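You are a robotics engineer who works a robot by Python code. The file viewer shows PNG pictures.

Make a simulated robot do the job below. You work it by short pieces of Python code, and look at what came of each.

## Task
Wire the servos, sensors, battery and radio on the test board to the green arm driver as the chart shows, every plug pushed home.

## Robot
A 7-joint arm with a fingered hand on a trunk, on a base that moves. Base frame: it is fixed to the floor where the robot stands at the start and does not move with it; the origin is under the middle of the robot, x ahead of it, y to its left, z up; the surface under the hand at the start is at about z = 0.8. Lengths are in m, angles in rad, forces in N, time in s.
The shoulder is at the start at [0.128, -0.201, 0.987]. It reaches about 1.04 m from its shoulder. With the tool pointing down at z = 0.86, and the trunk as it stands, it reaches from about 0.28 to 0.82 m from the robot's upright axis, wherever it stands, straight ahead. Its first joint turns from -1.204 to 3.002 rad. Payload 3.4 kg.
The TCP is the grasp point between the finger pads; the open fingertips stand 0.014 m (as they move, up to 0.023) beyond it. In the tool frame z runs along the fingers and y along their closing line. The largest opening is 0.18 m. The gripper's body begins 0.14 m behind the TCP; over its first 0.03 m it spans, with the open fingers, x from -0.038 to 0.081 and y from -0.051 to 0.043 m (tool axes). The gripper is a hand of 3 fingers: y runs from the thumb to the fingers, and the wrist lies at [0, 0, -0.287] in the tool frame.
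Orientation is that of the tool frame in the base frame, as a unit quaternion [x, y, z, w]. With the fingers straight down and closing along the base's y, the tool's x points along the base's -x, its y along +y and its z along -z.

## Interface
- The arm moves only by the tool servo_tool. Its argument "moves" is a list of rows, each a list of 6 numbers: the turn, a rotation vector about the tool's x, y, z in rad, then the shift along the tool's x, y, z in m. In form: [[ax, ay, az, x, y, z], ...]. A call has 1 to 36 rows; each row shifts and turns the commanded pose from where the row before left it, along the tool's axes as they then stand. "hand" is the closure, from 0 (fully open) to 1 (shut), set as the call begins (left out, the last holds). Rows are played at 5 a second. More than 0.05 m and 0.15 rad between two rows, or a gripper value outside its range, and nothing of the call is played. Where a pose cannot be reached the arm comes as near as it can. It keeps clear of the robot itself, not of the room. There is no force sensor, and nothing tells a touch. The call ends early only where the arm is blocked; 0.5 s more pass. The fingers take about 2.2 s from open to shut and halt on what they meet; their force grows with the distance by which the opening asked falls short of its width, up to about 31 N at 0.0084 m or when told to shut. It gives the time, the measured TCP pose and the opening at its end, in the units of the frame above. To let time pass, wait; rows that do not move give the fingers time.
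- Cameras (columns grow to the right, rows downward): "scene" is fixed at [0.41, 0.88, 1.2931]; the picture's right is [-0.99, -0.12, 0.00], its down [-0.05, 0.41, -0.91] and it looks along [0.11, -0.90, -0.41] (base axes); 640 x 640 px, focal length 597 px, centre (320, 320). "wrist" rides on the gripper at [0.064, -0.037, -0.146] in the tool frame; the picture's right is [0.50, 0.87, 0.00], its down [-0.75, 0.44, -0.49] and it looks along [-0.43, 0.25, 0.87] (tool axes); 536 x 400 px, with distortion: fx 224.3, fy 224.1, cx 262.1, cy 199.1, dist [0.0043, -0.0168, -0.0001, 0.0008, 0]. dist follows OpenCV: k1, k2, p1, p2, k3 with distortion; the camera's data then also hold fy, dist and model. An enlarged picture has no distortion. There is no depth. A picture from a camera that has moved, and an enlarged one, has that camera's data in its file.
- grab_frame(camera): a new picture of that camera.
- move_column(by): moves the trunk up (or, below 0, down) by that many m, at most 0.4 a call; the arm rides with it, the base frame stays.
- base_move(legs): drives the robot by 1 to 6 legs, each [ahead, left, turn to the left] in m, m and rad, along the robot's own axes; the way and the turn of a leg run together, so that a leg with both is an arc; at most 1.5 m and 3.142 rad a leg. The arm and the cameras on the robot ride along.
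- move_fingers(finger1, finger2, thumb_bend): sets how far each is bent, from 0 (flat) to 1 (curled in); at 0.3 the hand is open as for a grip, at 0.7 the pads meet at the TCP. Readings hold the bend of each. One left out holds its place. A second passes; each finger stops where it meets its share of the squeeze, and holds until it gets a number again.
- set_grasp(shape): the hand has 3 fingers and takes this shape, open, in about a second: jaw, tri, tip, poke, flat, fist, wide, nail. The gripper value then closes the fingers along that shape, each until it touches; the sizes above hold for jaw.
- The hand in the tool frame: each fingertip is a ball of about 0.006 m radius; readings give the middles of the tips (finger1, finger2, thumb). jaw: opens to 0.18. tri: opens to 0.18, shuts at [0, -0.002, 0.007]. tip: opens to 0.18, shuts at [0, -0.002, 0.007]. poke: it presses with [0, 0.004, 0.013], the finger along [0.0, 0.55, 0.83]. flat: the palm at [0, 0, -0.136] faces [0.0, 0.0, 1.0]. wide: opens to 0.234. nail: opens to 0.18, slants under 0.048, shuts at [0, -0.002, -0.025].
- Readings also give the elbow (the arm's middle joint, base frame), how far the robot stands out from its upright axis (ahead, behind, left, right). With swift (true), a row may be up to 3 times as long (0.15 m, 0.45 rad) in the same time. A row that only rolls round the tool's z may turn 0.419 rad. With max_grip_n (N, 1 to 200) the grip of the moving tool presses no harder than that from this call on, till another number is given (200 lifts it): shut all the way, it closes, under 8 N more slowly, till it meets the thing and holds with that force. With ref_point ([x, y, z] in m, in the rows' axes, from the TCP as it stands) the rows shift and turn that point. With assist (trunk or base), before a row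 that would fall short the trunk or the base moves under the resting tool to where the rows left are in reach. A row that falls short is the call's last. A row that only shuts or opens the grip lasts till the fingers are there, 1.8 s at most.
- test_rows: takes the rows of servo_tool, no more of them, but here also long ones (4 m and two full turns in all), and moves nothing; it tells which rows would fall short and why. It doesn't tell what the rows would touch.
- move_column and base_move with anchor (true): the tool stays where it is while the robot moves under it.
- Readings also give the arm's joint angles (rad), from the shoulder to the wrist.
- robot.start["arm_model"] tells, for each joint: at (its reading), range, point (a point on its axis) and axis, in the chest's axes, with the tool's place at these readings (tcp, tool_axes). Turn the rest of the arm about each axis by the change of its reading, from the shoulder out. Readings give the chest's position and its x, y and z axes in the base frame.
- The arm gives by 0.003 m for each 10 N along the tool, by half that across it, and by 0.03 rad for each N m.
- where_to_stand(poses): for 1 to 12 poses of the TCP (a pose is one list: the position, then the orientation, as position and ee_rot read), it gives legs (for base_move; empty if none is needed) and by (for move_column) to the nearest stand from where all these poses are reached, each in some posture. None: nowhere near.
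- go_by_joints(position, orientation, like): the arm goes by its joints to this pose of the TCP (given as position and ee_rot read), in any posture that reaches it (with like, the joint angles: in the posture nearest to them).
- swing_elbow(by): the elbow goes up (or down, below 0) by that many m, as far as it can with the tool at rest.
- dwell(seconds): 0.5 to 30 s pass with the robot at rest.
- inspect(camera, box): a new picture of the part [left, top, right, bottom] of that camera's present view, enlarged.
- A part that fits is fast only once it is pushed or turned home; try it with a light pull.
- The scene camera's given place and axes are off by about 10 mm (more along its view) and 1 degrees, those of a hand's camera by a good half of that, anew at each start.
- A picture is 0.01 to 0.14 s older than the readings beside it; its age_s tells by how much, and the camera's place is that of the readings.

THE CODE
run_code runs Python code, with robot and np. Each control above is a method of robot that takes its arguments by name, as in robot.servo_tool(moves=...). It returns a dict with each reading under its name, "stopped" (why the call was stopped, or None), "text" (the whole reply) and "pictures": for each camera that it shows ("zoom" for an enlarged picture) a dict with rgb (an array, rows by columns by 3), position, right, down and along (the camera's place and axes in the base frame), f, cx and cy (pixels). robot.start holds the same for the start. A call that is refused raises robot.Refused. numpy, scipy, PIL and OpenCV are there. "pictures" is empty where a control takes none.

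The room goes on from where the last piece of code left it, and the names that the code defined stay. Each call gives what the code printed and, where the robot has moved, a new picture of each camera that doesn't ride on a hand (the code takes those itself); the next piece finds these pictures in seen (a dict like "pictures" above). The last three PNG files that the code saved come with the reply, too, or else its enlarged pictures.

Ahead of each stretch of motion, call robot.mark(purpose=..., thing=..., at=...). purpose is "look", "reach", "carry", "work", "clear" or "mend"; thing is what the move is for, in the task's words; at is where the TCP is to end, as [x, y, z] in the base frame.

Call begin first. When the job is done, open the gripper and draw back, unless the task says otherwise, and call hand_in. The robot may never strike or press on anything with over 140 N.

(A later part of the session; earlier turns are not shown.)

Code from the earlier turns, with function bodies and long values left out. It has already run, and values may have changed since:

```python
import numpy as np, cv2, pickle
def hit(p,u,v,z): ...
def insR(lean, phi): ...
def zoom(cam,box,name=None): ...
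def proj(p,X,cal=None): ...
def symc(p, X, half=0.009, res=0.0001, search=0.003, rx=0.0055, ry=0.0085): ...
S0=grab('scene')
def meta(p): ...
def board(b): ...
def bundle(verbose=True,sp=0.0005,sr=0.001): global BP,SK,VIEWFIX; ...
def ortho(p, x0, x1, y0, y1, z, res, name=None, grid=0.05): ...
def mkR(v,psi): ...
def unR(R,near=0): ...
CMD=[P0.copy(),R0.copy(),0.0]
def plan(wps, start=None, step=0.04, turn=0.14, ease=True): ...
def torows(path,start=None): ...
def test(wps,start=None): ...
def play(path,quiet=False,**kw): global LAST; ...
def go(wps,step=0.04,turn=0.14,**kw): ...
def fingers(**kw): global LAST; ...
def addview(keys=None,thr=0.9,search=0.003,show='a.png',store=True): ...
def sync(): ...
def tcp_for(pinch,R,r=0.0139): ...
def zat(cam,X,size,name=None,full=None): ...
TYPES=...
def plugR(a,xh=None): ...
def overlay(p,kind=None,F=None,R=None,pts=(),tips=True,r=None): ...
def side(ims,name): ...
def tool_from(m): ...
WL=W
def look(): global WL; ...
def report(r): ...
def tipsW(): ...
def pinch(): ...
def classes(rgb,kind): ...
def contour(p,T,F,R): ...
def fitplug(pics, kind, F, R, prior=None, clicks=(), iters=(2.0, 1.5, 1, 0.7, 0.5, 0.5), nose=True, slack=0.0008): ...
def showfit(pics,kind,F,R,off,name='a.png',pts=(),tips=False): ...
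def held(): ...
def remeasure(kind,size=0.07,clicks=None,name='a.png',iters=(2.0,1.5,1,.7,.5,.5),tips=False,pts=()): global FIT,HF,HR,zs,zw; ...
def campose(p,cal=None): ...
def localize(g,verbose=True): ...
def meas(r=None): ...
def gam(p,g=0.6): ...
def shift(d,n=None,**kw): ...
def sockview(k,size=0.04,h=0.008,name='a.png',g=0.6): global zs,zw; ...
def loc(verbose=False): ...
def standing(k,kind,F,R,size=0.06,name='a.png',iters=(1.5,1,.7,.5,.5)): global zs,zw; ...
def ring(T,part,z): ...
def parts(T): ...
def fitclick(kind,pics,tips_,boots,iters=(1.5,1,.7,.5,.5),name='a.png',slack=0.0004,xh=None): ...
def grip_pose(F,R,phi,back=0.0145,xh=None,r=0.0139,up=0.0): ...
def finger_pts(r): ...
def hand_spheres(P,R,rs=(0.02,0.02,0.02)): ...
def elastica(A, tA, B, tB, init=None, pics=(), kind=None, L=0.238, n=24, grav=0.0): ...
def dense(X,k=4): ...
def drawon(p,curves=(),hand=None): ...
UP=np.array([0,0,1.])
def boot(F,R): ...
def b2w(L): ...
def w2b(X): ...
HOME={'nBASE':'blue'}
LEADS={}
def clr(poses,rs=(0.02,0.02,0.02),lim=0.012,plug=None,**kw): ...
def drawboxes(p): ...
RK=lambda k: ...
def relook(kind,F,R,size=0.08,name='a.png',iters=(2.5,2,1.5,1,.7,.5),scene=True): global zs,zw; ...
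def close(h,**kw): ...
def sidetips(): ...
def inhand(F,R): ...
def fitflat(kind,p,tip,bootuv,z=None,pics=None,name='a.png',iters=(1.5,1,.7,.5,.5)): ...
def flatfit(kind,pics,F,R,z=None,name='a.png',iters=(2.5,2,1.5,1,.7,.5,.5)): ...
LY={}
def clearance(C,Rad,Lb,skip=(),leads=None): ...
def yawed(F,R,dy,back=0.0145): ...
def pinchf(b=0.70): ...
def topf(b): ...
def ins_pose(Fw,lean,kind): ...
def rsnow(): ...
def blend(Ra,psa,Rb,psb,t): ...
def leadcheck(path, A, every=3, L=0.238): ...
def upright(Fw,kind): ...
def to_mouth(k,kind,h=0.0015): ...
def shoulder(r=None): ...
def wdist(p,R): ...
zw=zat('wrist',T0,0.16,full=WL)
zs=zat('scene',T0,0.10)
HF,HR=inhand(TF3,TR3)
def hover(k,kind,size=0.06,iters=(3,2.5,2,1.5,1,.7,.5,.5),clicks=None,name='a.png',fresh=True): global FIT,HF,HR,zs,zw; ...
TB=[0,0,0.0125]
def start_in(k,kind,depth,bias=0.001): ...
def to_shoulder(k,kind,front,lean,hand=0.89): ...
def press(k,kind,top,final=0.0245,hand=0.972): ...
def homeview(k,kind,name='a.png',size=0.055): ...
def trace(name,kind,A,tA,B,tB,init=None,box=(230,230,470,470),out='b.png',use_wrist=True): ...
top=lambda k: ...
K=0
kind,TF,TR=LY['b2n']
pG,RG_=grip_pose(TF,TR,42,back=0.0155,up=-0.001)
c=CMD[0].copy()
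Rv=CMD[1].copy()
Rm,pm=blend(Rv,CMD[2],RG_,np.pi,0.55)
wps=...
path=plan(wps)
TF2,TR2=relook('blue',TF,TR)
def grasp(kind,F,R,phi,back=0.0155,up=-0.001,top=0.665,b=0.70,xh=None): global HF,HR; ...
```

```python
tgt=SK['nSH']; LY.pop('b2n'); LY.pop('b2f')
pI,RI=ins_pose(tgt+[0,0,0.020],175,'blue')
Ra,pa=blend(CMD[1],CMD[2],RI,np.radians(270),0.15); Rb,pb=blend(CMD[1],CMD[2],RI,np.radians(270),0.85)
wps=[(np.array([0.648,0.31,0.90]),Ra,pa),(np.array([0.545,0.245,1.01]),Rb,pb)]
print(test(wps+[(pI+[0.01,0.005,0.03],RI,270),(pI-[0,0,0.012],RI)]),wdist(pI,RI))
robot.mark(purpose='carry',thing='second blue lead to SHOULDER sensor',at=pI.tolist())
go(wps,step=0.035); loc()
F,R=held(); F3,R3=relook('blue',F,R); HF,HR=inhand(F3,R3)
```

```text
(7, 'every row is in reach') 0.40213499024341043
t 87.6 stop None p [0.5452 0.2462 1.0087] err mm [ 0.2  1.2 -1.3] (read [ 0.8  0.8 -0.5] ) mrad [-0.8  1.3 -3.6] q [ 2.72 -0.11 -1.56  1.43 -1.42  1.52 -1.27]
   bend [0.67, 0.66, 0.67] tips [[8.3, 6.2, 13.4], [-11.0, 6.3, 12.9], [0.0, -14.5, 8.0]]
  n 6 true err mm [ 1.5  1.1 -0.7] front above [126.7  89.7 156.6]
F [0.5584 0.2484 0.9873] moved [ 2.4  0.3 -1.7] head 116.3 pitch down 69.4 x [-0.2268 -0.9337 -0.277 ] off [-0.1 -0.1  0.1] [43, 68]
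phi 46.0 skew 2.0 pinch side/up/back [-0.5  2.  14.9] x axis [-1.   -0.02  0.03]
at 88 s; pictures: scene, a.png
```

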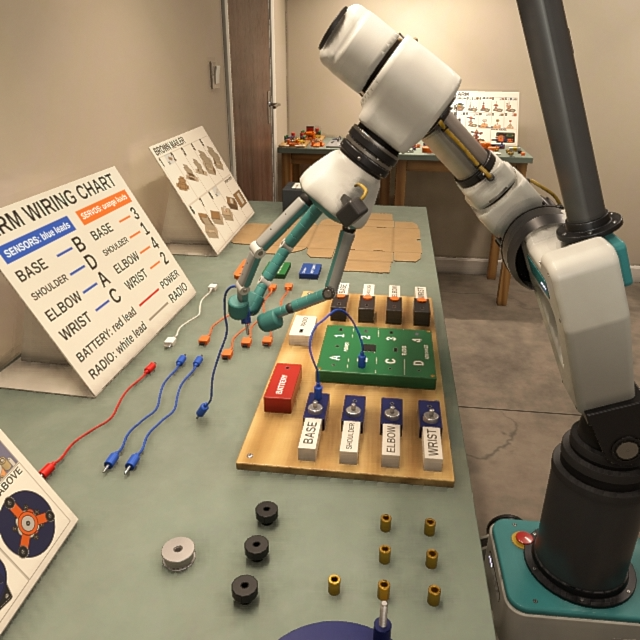

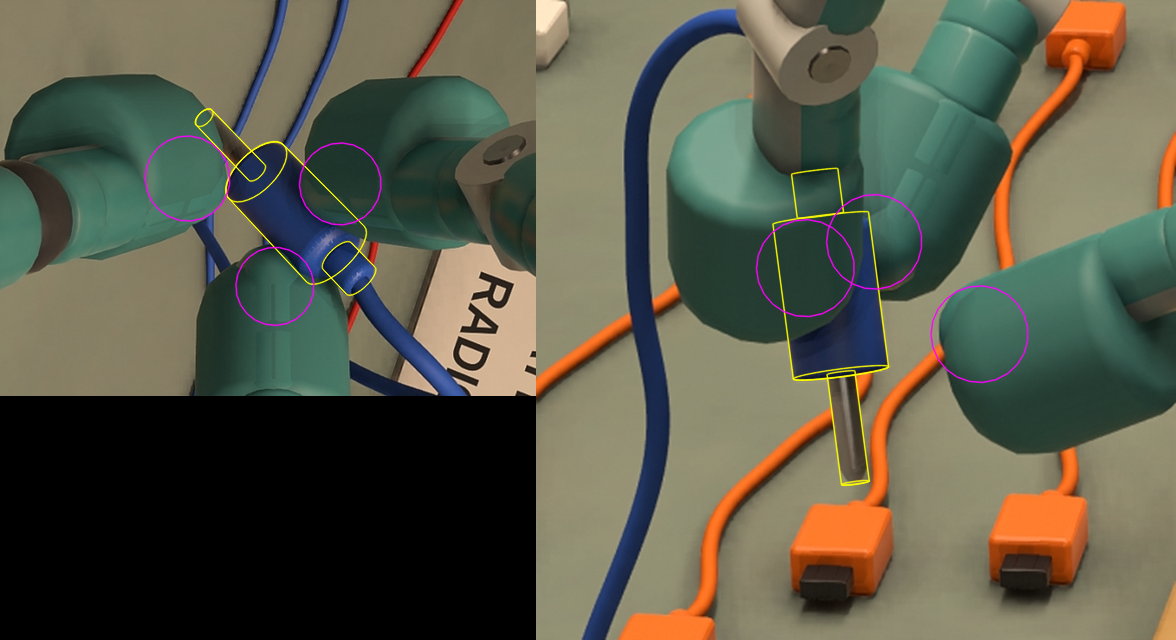

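```python
zs_=zoom('scene',[150,270,330,450]); side([WL['rgb'],zs_['rgb']],'a.png')
for z in (0.803,0.82,0.84): print(hit(S0,197,420,z))
```

```text
[0.6509 0.1865 0.803 ]
[0.6424 0.2107 0.82  ]
[0.6326 0.2392 0.84  ]
at 88 s; pictures: a.png
```

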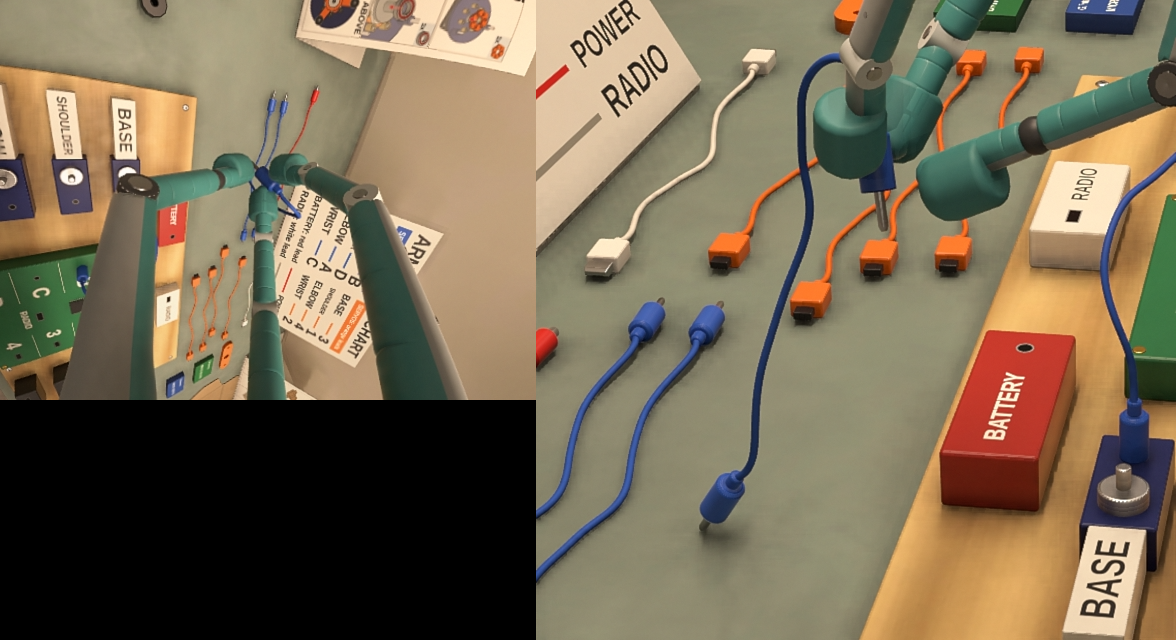

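```python
sync(); pI,RI=ins_pose(tgt+[0,0,0.0195],175,'blue')
wps=[(np.array([0.495,0.255,1.005]),RI,270),(np.array([0.435,0.195,0.925]),RI),(pI+[0,0.002,0.012],RI),(pI,RI)]
path=plan(wps,step=0.03); print(len(path),clr(path,rs=rsnow(),plug='blue',lim=0.015),clr([(pI-[0,0,0.014],RI)],rs=rsnow()),test(wps))
play(path); hover('nSH','blue')
```

```text
11 {'sensor': (5.7, 'tip', 10)} {'sensor': (4.9, 'f2.1', 0), 'knob': (8.1, 'f2.1', 0)} (3, 'every row is in reach')
t 90.4 stop None p [0.4136 0.1595 0.8721] err mm [-0.  -1.4  0.7] (read [0.2 0.7 1.2] ) mrad [-2.4  0.2 -4.6] q [ 2.76 -0.26 -1.57  1.98 -1.51  1.64 -0.86]
   bend [0.67, 0.66, 0.67] tips [[8.3, 6.2, 13.4], [-11.0, 6.3, 12.9], [0.0, -14.5, 8.0]]
  n 9 true err mm [-0.4  0.2  0.7] front above [-0.4  0.1 20.2]
phi 36.5 skew 1.1 pinch side/up/back [-0.2  1.9 16. ] x axis [-1.   -0.    0.02]
tip offset [ 4.4 -1.2  5.8] top leans [-9.4  1.9]  [31, 10]
at 91 s; pictures: scene, a.png
```

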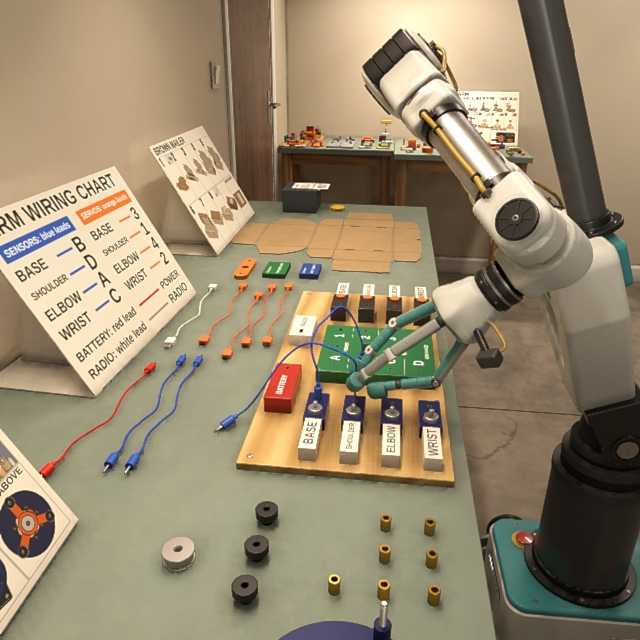

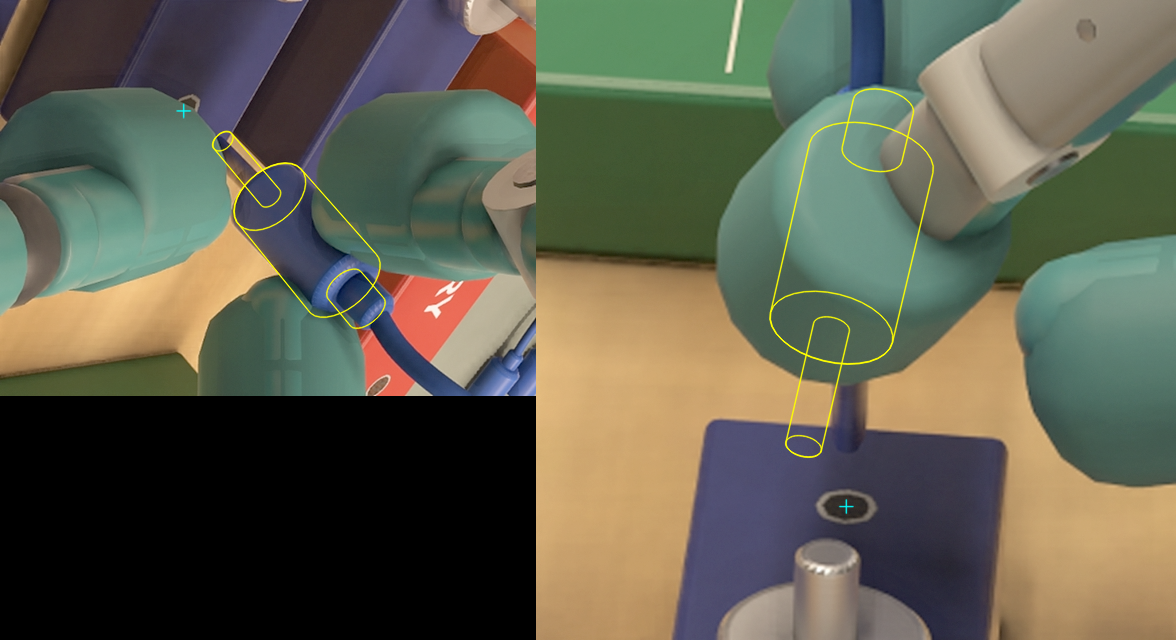

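```python
zw_,zs_=zw,zs
sockview('nSH',size=0.04,h=0.010)
```

```text
at 91 s; pictures: a.png
```

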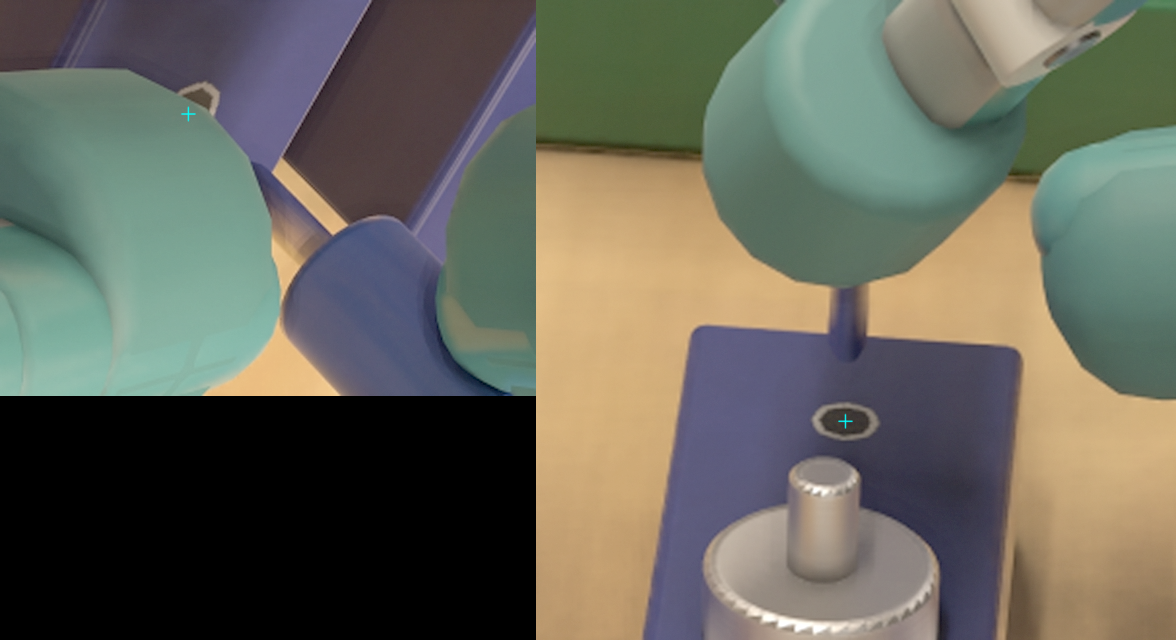

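```python
_classes=classes
def classes(rgb,kind):
    f,s,fin=_classes(rgb,kind)
    if kind=='blue': s=s/(1+np.exp(-np.clip((f[...,1]/f[...,0]-1.10)/0.025,-30,30)))
    return f,s,fin
def sethand(F,R):
    global HF,HR
    P,Rt=meas(); HF,HR=Rt.T@(F-P),Rt.T@R
sethand(tgt+[-0.0004,0.0001,0.0202],plugR([0,0,-1],[0,1,0]))
zt_=zs; zw,zs=zw_,zs_
hover('nSH','blue',fresh=False,iters=(1,.7,.5,.5),clicks=[('s',TB,(311,440))])
```

```text
phi 44.2 skew 3.7 pinch side/up/back [ 0.4  1.7 15.1] x axis [ 0.99 -0.02 -0.11]
tip offset [ 0.2 -0.1  6. ] top leans [-2.  -1.3]  [23, 19]
at 91 s; pictures: a.png
```

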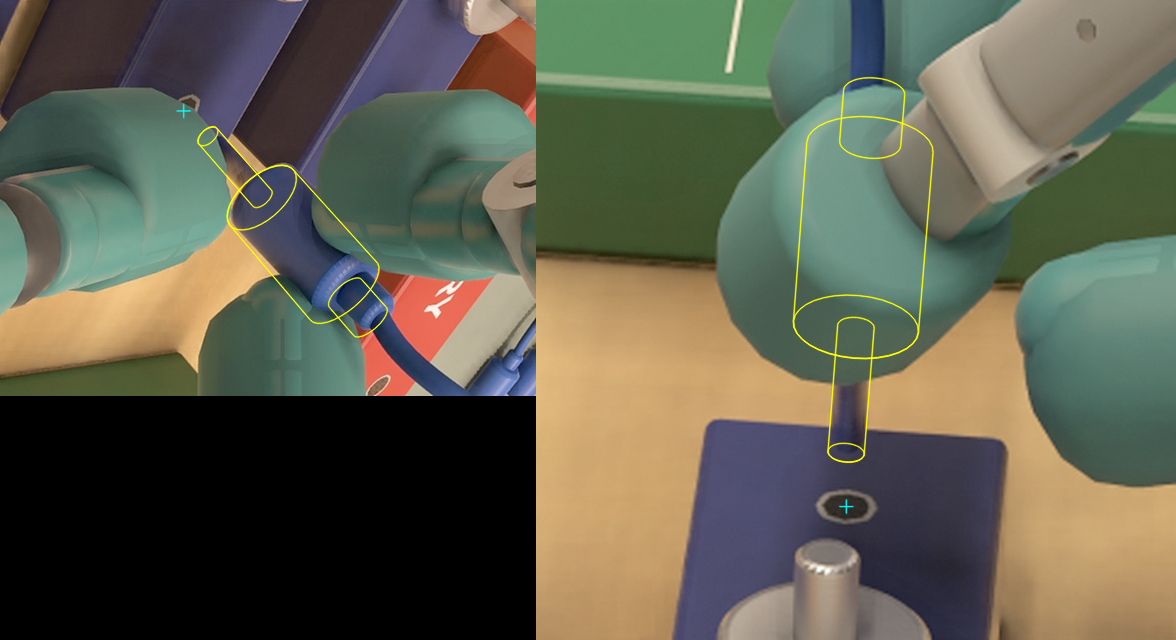

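```python
robot.mark(purpose='work',thing='blue plug into SHOULDER sensor',at=(meas()[0]-[0,0,0.014]).tolist())
start_in('nSH','blue',0.0085,bias=0.0008); loc()
F1,R1=standing('nSH','blue',tgt+[0,0,0.009],plugR([0,0,-1],[0,1,0]),iters=(1.5,1,.7,.5)); inhand(F1,R1);
```

```text
t 91.8 stop None p [0.4136 0.1605 0.8576] err mm [ 1.3 -0.7  0.1] (read [0.2 0.2 1.6] ) mrad [-0.3 -0.8 -2.5] q [ 2.68 -0.29 -1.57  1.99 -1.56  1.68 -0.83]
   bend [0.66, 0.66, 0.67] tips [[8.7, 7.1, 13.1], [-11.5, 6.6, 12.8], [0.0, -14.5, 8.0]]
  n 9 true err mm [ 0.7 -0.3  0.3] front above [-0.6 -0.5  5.8]
front [ 0.6 -0.6  6.3] top leans deg [ 6.5 -2.8] [27]
phi 52.8 skew 4.4 pinch side/up/back [ 0.3  4.9 14.6] x axis [ 0.99  0.   -0.12]
at 92 s; pictures: scene, a.png
```

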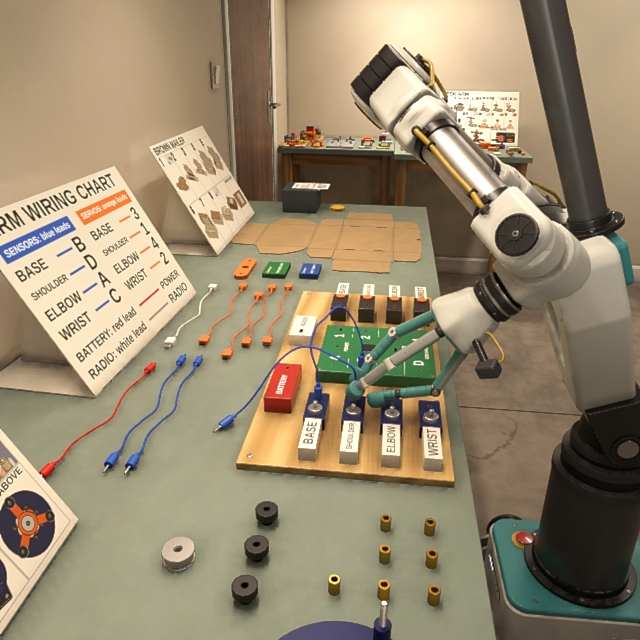

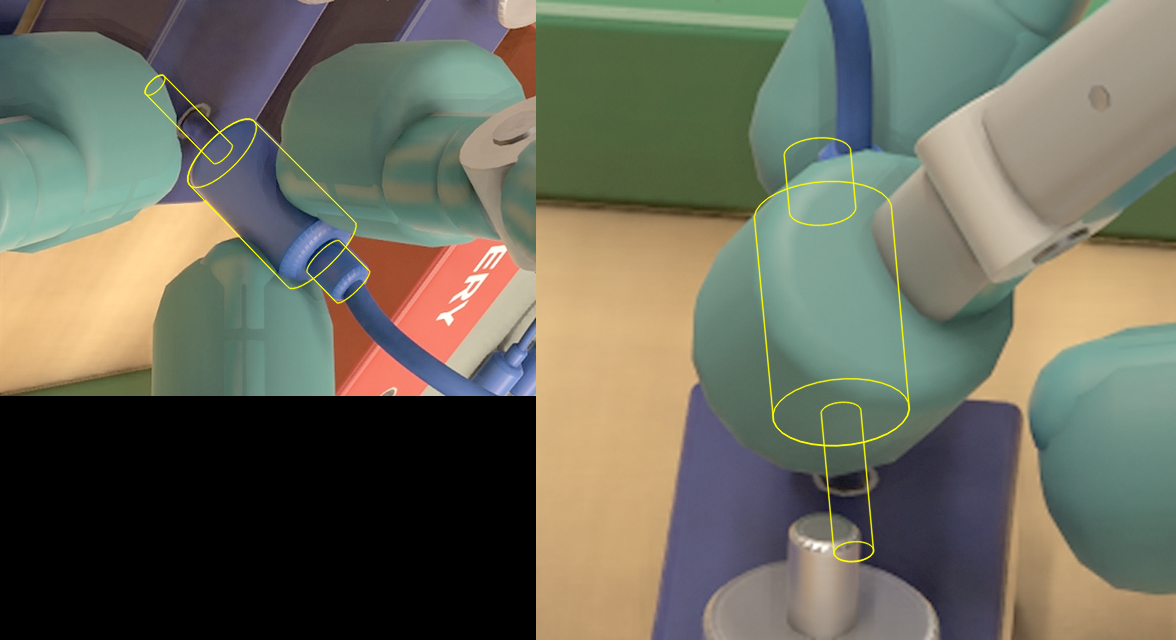

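```python
topf(0.69)
shift([-0.0003,0,-0.0085],3); loc()
homeview('nSH','blue',size=0.06)
```

```text
t 92.9 stop None p [0.4136 0.1605 0.8575] err mm [ 1.3 -0.7 -0. ] (read [0.1 0.3 1.4] ) mrad [-0.3 -0.6 -2.3] q [ 2.68 -0.29 -1.57  1.99 -1.56  1.68 -0.83]
   bend [0.66, 0.66, 0.7] tips [[8.7, 7.1, 13.1], [-11.5, 6.6, 12.8], [0.1, -7.9, 7.7]]
t 94.0 stop None p [0.4108 0.1601 0.8492] err mm [-1.1 -1.1  0.2] (read [-2.3 -0.8  1. ] ) mrad [-0.3 -1.  -1.7] q [ 2.68 -0.3  -1.58  1.99 -1.57  1.68 -0.8 ]
   bend [0.68, 0.67, 0.7] tips [[7.3, 5.0, 12.9], [-8.2, 5.8, 12.8], [0.1, -7.9, 7.7]]
  n 8 true err mm [-1.6 -0.2  0.6] front above [-3.2 -0.4 -2.4]
at 94 s; pictures: scene, a.png
```

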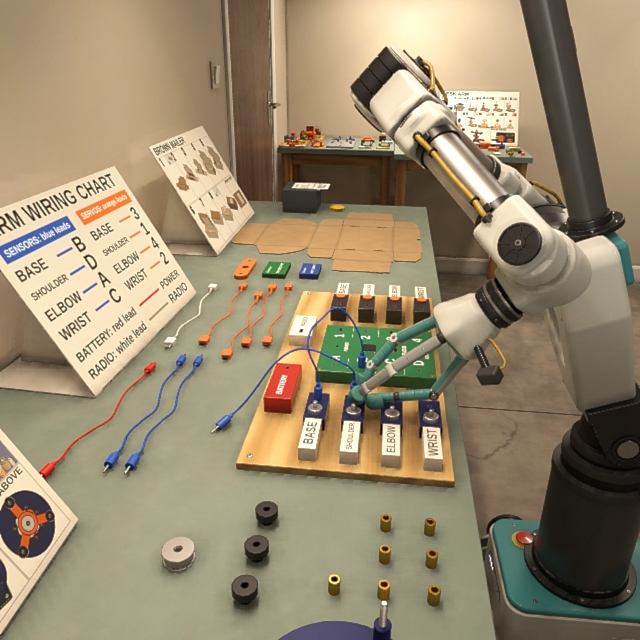

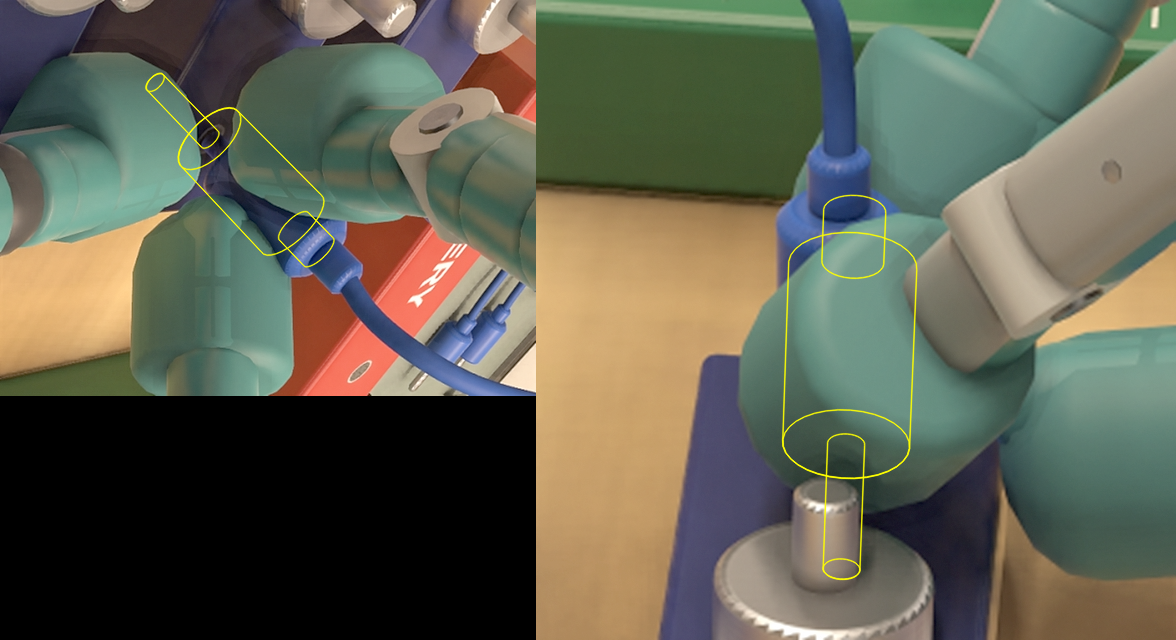

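```python
fingers(finger1=0.655,finger2=0.655)
def to_shoulder(k,kind,front,lean,hand=0.89,wait=True):
    T=TYPES[kind]; sh=front+T['L']; c=CMD[0].copy(); R0_=CMD[1].copy(); ps=CMD[2]
    Rv=insR(lean,0)@RK(K); Rm,pm=blend(R0_,ps,Rv,ps,0.5); V=RK(K).T
    wps=[(c+[0,0,0.008],R0_),(SK[k]+[0,0,sh+0.006]-Rm@V@np.array([0,0.004,0.007]),Rm),(SK[k]+[0,0,sh+0.0082+0.007],Rv)]
    play(([(c+[0,0,0.002],R0_,ps)] if wait else [(c+[0,0,0.007],R0_,ps)])+plan(wps,step=0.01,ease=False)[(0 if wait else 1):],hand=hand)
to_shoulder('nSH','blue',0.006,180,wait=False); loc()
F1,R1=standing('nSH','blue',tgt+[0,0,0.006],plugR([-0.0,0.0,-1],[0,1,0]),iters=(2,1.5,1,.7,.5)); print(np.round((tipsW()-tgt)*1e3,1))
```

```text
t 95.3 stop None p [0.411  0.1598 0.8502] err mm [-0.9 -1.4  1.2] (read [-0.8 -1.1 -0.3] ) mrad [ 0.2  0.2 -1.8] q [ 2.68 -0.3  -1.58  1.99 -1.57  1.68 -0.8 ]
   bend [0.65, 0.65, 0.7] tips [[14.5, 8.1, 8.0], [-14.3, 9.2, 8.3], [0.1, -7.9, 7.7]]
t 97.4 stop None p [0.4284 0.1559 0.874 ] err mm [-0.9 -2.4  0.4] (read [ 0.1 -1.   0.7] ) mrad [ 2.   2.2 -1.4] q [ 2.3   0.06 -1.48  1.68 -1.2   1.64 -1.49]
   bend [0.66, 0.66, 0.65] tips [[14.0, 8.3, 7.1], [-13.4, 7.4, 7.4], [0.1, -15.2, 6.2]]
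  n 5 true err mm [-0.3 -1.1 -0.5] front above [-3.4 -1.9 15.5]
front [ 0.4 -0.1  5.5] top leans deg [-0.2  1.8] [55, 43]
[[  8.   12.9  33.7]
 [  7.1 -14.5  33.2]
 [-15.5  -1.   34.5]]
at 97 s; pictures: scene, a.png
```

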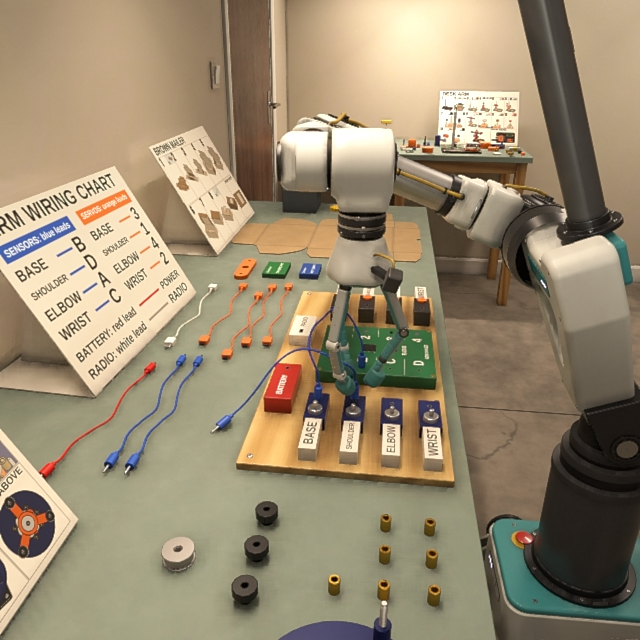

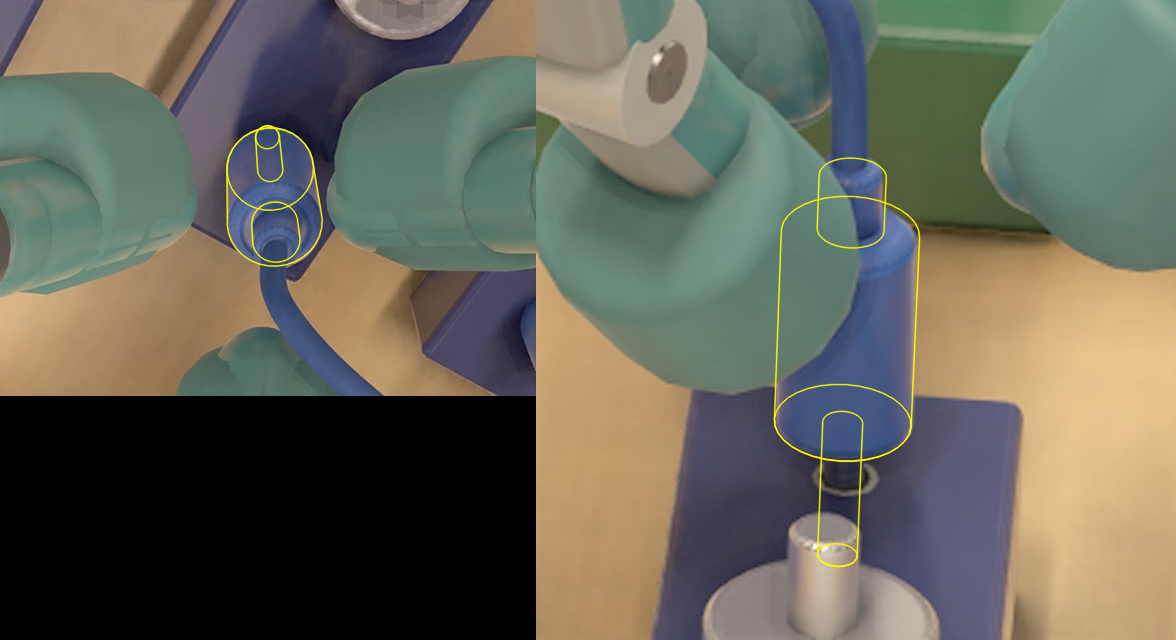

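```python
press('nSH','blue',F1-0.02*R1[:,2]); loc(); print(np.round((meas()[0]-tgt)*1e3,1)); homeview('nSH','blue'); HOME['nSH']='blue'
def tailview(T0,name='b.png',sw=0.12,ss=0.08):
    global zw,zs
    zw=zat('wrist',T0,sw,full=WL); zs=zat('scene',T0,ss); side([zw['rgb'],zs['rgb']],name)
tailview(hit(S0,221,424,0.81))
```

```text
t 99.2 stop None p [0.4282 0.1586 0.8653] err mm [-1.2  0.1  8.4] (read [-0.1  0.8  7.7] ) mrad [ 2.6 -2.3 -0.5] q [ 2.28  0.06 -1.48  1.68 -1.22  1.63 -1.49]
   bend [0.7, 0.7, 0.68] tips [[5.1, 3.2, 4.1], [-6.1, 2.3, 5.9], [-0.4, -8.3, 6.3]]
  n 6 true err mm [-0.2  0.8  7.2] front above [-3.1  0.2  6.5]
[-0.1  0.9 31.7]
at 99 s; pictures: scene, a.png, b.png
```

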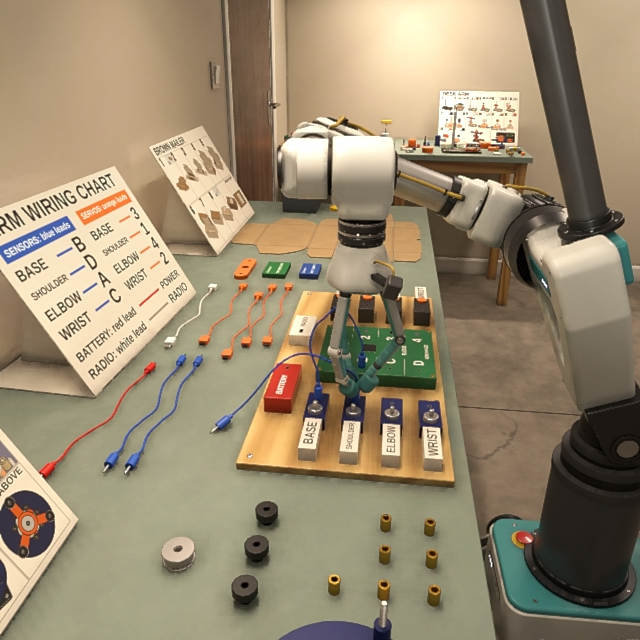

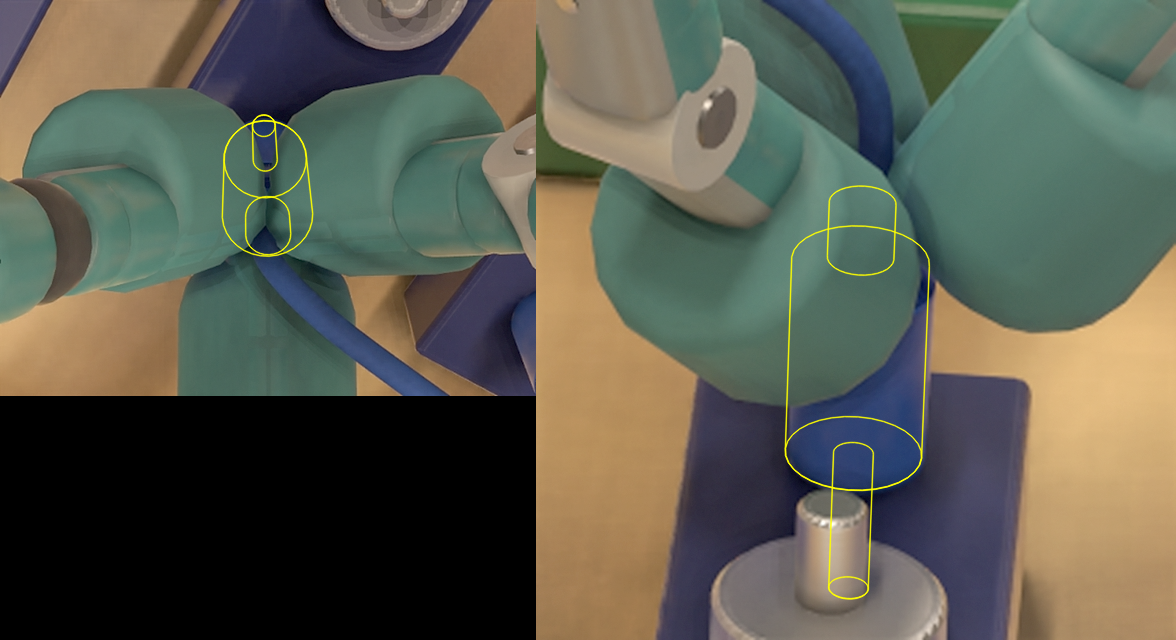

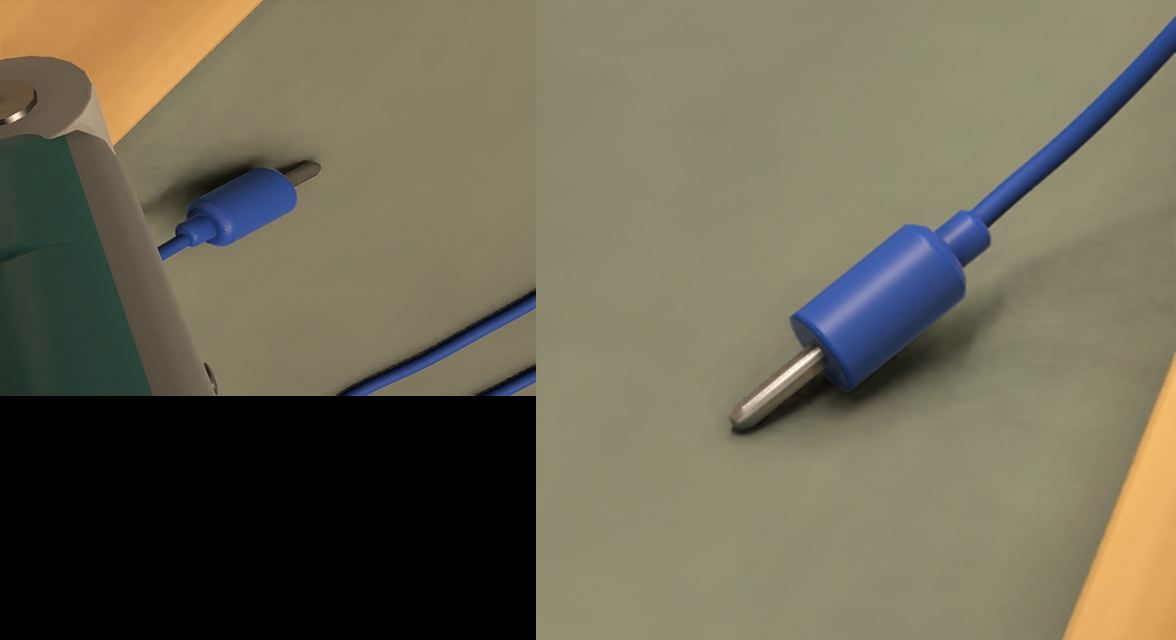

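```python
TF,TR=fitclick('blue',[zw,zs],[(315,168),(207,418)],[(188,234),(441,224)],name='b.png')
def foot(k,kind,size=0.03):
    p=zat('scene',SK[k]+[0,0,0.004],size); T=TYPES[kind]; R=plugR([0,0,-1],[-np.sin(BP[2]),np.cos(BP[2]),0]); im=gam(p,0.55)['rgb'].copy()
    U=proj(p,SK[k]+ring(T,'b',0)@R.T)
    for u,v in (U if T['round'] else np.concatenate([np.linspace(U[i],U[(i+1)%4],6) for i in range(4)])): cv2.circle(im,(int(u),int(v)),1,(255,255,0),-1)
    u,v=proj(p,SK[k]).astype(int); c=im[max(0,v-130):v+70,max(0,u-100):u+100]; return cv2.resize(c,(400,400),interpolation=cv2.INTER_CUBIC)
side([foot(k,'blue') for k in ('nBASE','nSH','B')],'a.png')
```

```text
F [0.6161 0.2046 0.806 ] head 46.8 pitch down 19.5 x [-0.729   0.6845  0.0002] off [-0.1 -0.1  0.1] [53, 113]
at 99 s; pictures: b.png, a.png
```

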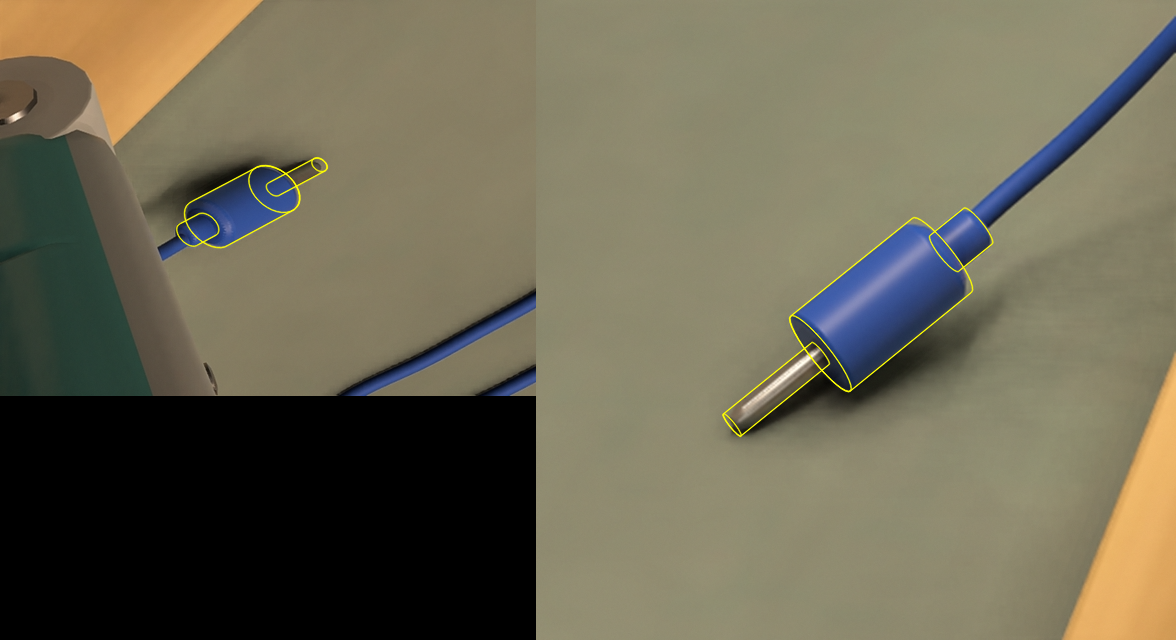

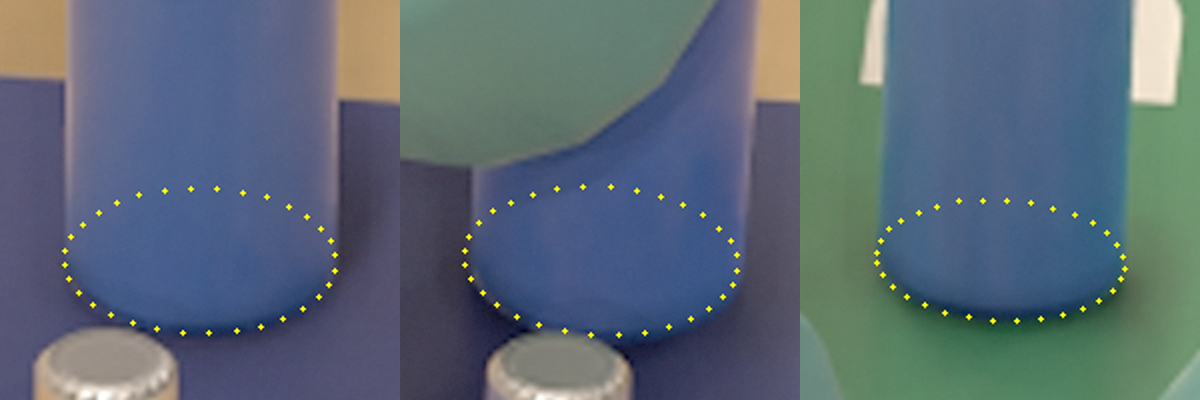

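```python
trace('b2','blue',top('nSH'),UP,*boot(TF,TR),box=(190,280,410,480)); print(LEADS['b2'][::3])
trace('b1','blue',top('nBASE'),UP,top('B'),UP,init=LEADS['b1'][4:-4:4],out=None); print(LEADS['b1'][::3])
zoom('scene',[250,295,380,425],'a.png');
```

```text
[[0.4293 0.1584 0.8579]
 [0.4442 0.16   0.8828]
 [0.4707 0.1599 0.8961]
 [0.4989 0.1521 0.899 ]
 [0.525  0.1444 0.8876]
 [0.5464 0.1545 0.8708]
 [0.561  0.1757 0.8558]
 [0.5787 0.1865 0.8353]
 [0.5996 0.1871 0.8145]]
[[0.4813 0.1571 0.8579]
 [0.4863 0.1552 0.8868]
 [0.4932 0.1463 0.9135]
 [0.4885 0.1222 0.9289]
 [0.4751 0.0965 0.9354]
 [0.4566 0.0738 0.9362]
 [0.441  0.0604 0.9155]
 [0.4287 0.0588 0.8887]
 [0.423  0.0625 0.8599]]
at 99 s; pictures: b.png, a.png
```

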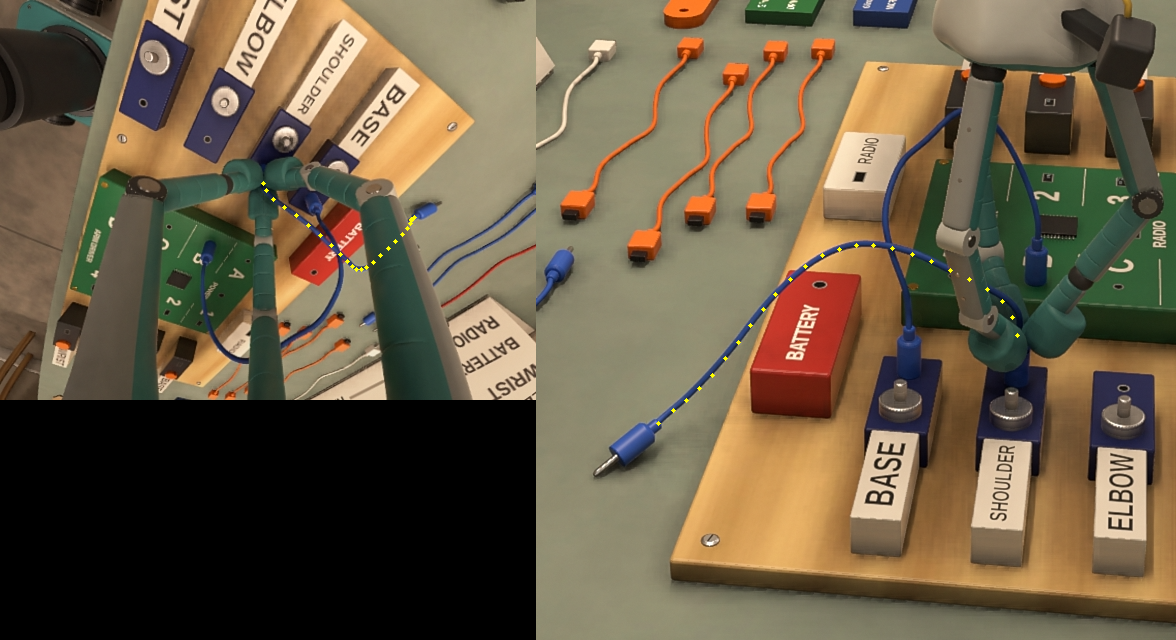

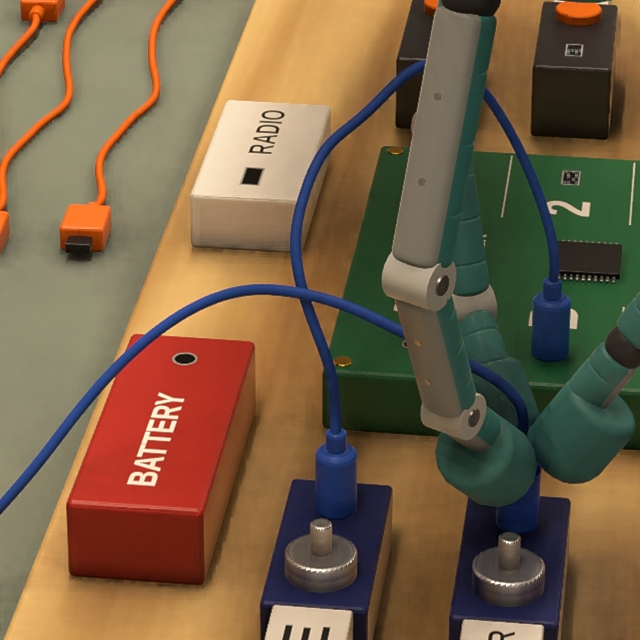

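```python
LEADS['b2']=elastica(top('nSH'),UP,*boot(TF,TR),init=[[0.445,0.16,0.885],[0.495,0.156,0.90],[0.55,0.15,0.865]]); 
K=1
pG,RG_=grip_pose(TF,TR,40,back=0.0155,up=-0.0008); RG_=RG_@RK(K)
c=CMD[0]+[0,0,0.007]; Rv=CMD[1].copy(); Rm,pm=blend(Rv,CMD[2],RG_,np.radians(257),0.6)
wps=[(c+[-0.002,0.001,0.014],Rv),(c+[-0.015,0.02,0.055],Rv),(np.array([0.51,0.225,0.945]),Rm,pm),(pG+[0.003,0.003,0.05],RG_,257),(pG+[0,0,0.02],RG_)]
path=plan(wps); print(len(path),clr(path[1:],lim=0.02,skip=['nSH']),clr([(pG,RG_)]),test(wps+[(pG,RG_)]))
HF,HR=RG_.T@(TF-pG),RG_.T@TR
pI,RI=ins_pose(SK['D']+[0,0,0.008],-80,'blue'); print(wdist(pI,RI),np.degrees(unR(RI,2)[1]),clr([(pI,RI)]))
```

```text
10 {'lead b2': (14.9, 'f1.0', 0), 'board': (18.8, 'f2.0', 8)} {'table': (2.7, 'f1.0', 0), 'board': (1.6, 'f2.0', 0), 'lead b2': (11.5, 'f1.0', 0)} (4, 'every row is in reach')
0.26932811076796337 130.0 {'driver': (-0.0, 'f0.0', 0)}
at 99 s; pictures: scene
```

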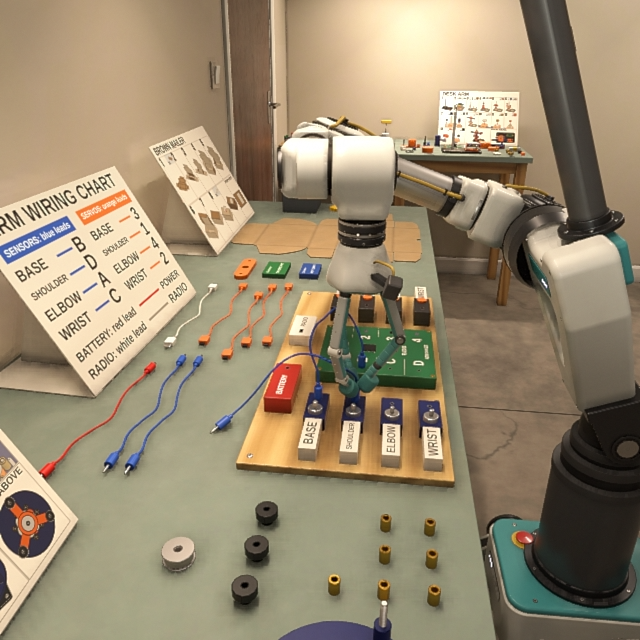

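```python
def leave(path,n,thing,nxt,at,hand=0.86,lift=0.007):
    robot.mark(purpose='clear',thing=thing,at=path[n-1][0].tolist())
    play([(CMD[0]+[0,0,lift],CMD[1],CMD[2])]+path[:n],hand=hand,quiet=True)
    robot.mark(purpose='reach',thing=nxt,at=list(map(float,at)))
    play(path[n:]); loc()
leave(path,3,'blue plug in SHOULDER sensor','second blue lead, loose plug',pG)
TF2,TR2=relook('blue',TF,TR)
```

```text
t 102.7 stop None p [0.6078 0.1944 0.8429] err mm [ 0.2 -1.1  2.8] (read [ 0.5 -1.2  3.5] ) mrad [-6.9  1.5  3.6] q [ 2.19  0.25 -1.54  1.7  -1.65  1.22 -1.4 ]
   bend [0.64, 0.64, 0.65] tips [[16.7, 10.7, 8.2], [-16.6, 10.0, 7.6], [0.1, -18.5, 8.0]]
no landmarks
  n 0 true err mm [ 0.2 -1.1  2.8] front above [186.9  45.   -3.6]
F [0.6213 0.2054 0.8064] moved [5.3 0.8 0.3] head 42.7 pitch down 19.3 x [-0.6754  0.7374  0.0107] off [-0.1  0.  -0.1] [38, 69]
at 103 s; pictures: scene, a.png
```

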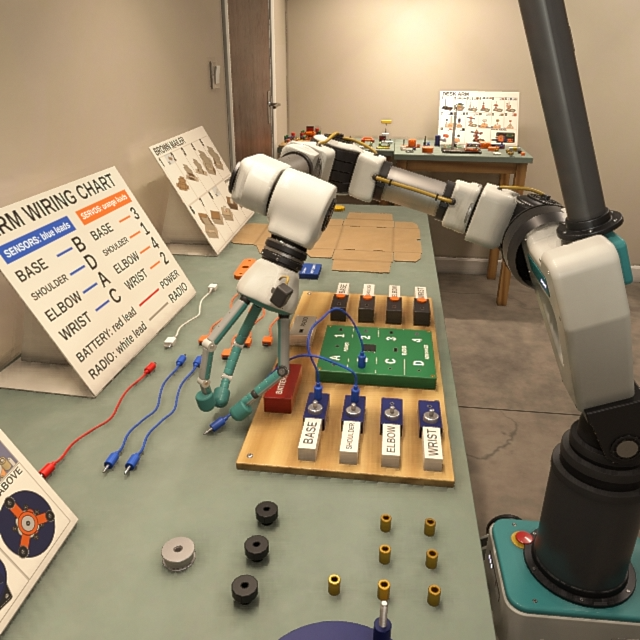

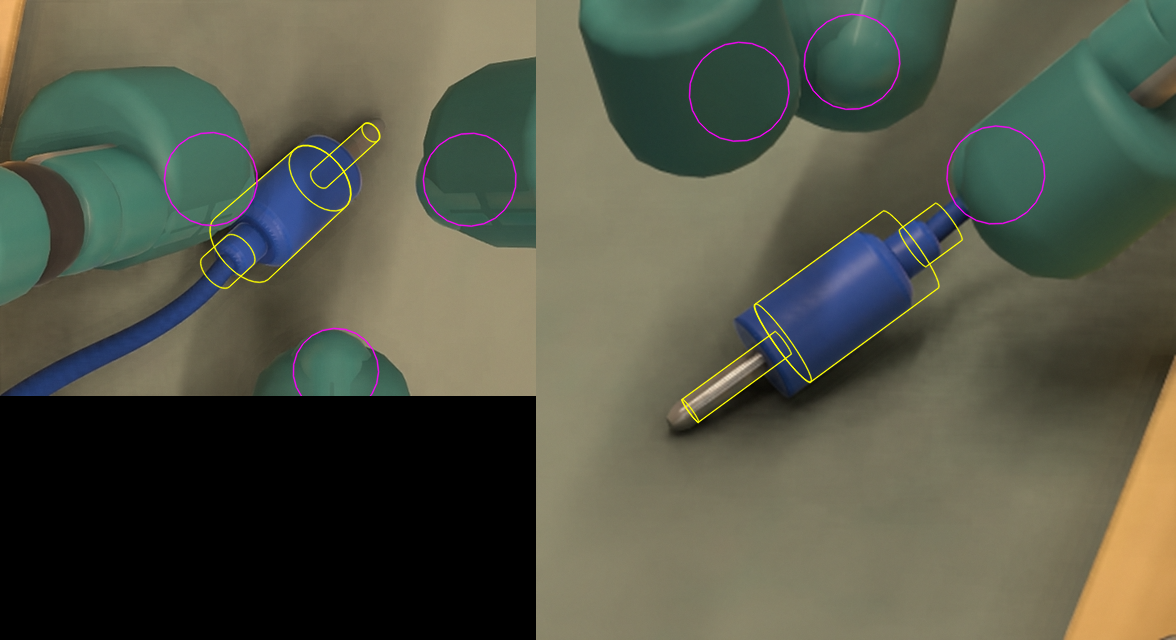

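```python
TF,TR=fitclick('blue',[zw,zs],[(377,127),(143,419)],[(232,258),(394,236)],name='b.png')
pG,RG_=grip_pose(TF,TR,40,back=0.0155,up=-0.0008); RG_=RG_@RK(K); print(clr([(pG,RG_)]))
def grasp(kind,F,R,phi,back=0.0155,up=-0.001,top=0.665,b=0.70,xh=None):
    global HF,HR
    r=(TYPES[kind]['w']/2+0.006)/0.866
    pG,RG_=grip_pose(F,R,phi,back=back,up=up,r=r,xh=xh); RG_=RG_@RK(K)
    sync(); far=np.linalg.norm((pG-CMD[0])[:2])>0.002
    go(([(pG+[0,0,0.013],RG_)] if far else [])+[(pG,RG_)],step=0.008,quiet=True)
    fingers(**(dict(finger1=b,finger2=b,thumb_bend=top) if K==0 else dict(thumb_bend=b,finger2=b,finger1=top))); loc()
    F3,R3=relook(kind,F+0.002*R[:,2],R); HF,HR=inhand(F3,R3)
grasp('blue',TF,TR,40,up=-0.0008,top=0.66)
```

```text
F [0.6237 0.2075 0.8051] head 42.2 pitch down 19.9 x [-0.6717  0.7409  0.0005] off [-0.3 -0.1  0.1] [65, 121]
{'table': (1.9, 'f1.0', 0), 'board': (4.9, 'f2.0', 0)}
t 105.3 stop None p [0.6138 0.1993 0.818 ] err mm [-0.7  0.1 -1.1] (read [-0.8  0.5 -0.9] ) mrad [10.  -0.4 -0.9] q [ 2.2   0.22 -1.58  1.7  -1.7   1.19 -1.28]
   bend [0.66, 0.67, 0.7] tips [[13.9, 8.0, 8.0], [-9.1, 7.3, 9.6], [0.1, -9.8, 9.4]]
no landmarks
  n 0 true err mm [-0.7  0.1 -1.1] front above [193.7  49.4 -28.3]
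F [0.6252 0.2093 0.8052] moved [0.2 0.5 0.8] head 45.7 pitch down 20.3 x [-0.7106  0.7033  0.0199] off [ 0.1 -0.1  0.1] [37, 52]
phi 39.1 skew -3.2 pinch side/up/back [-0.2 -2.8 14.2] x axis [-1.    0.04 -0.04]
at 105 s; pictures: scene, b.png, a.png
```

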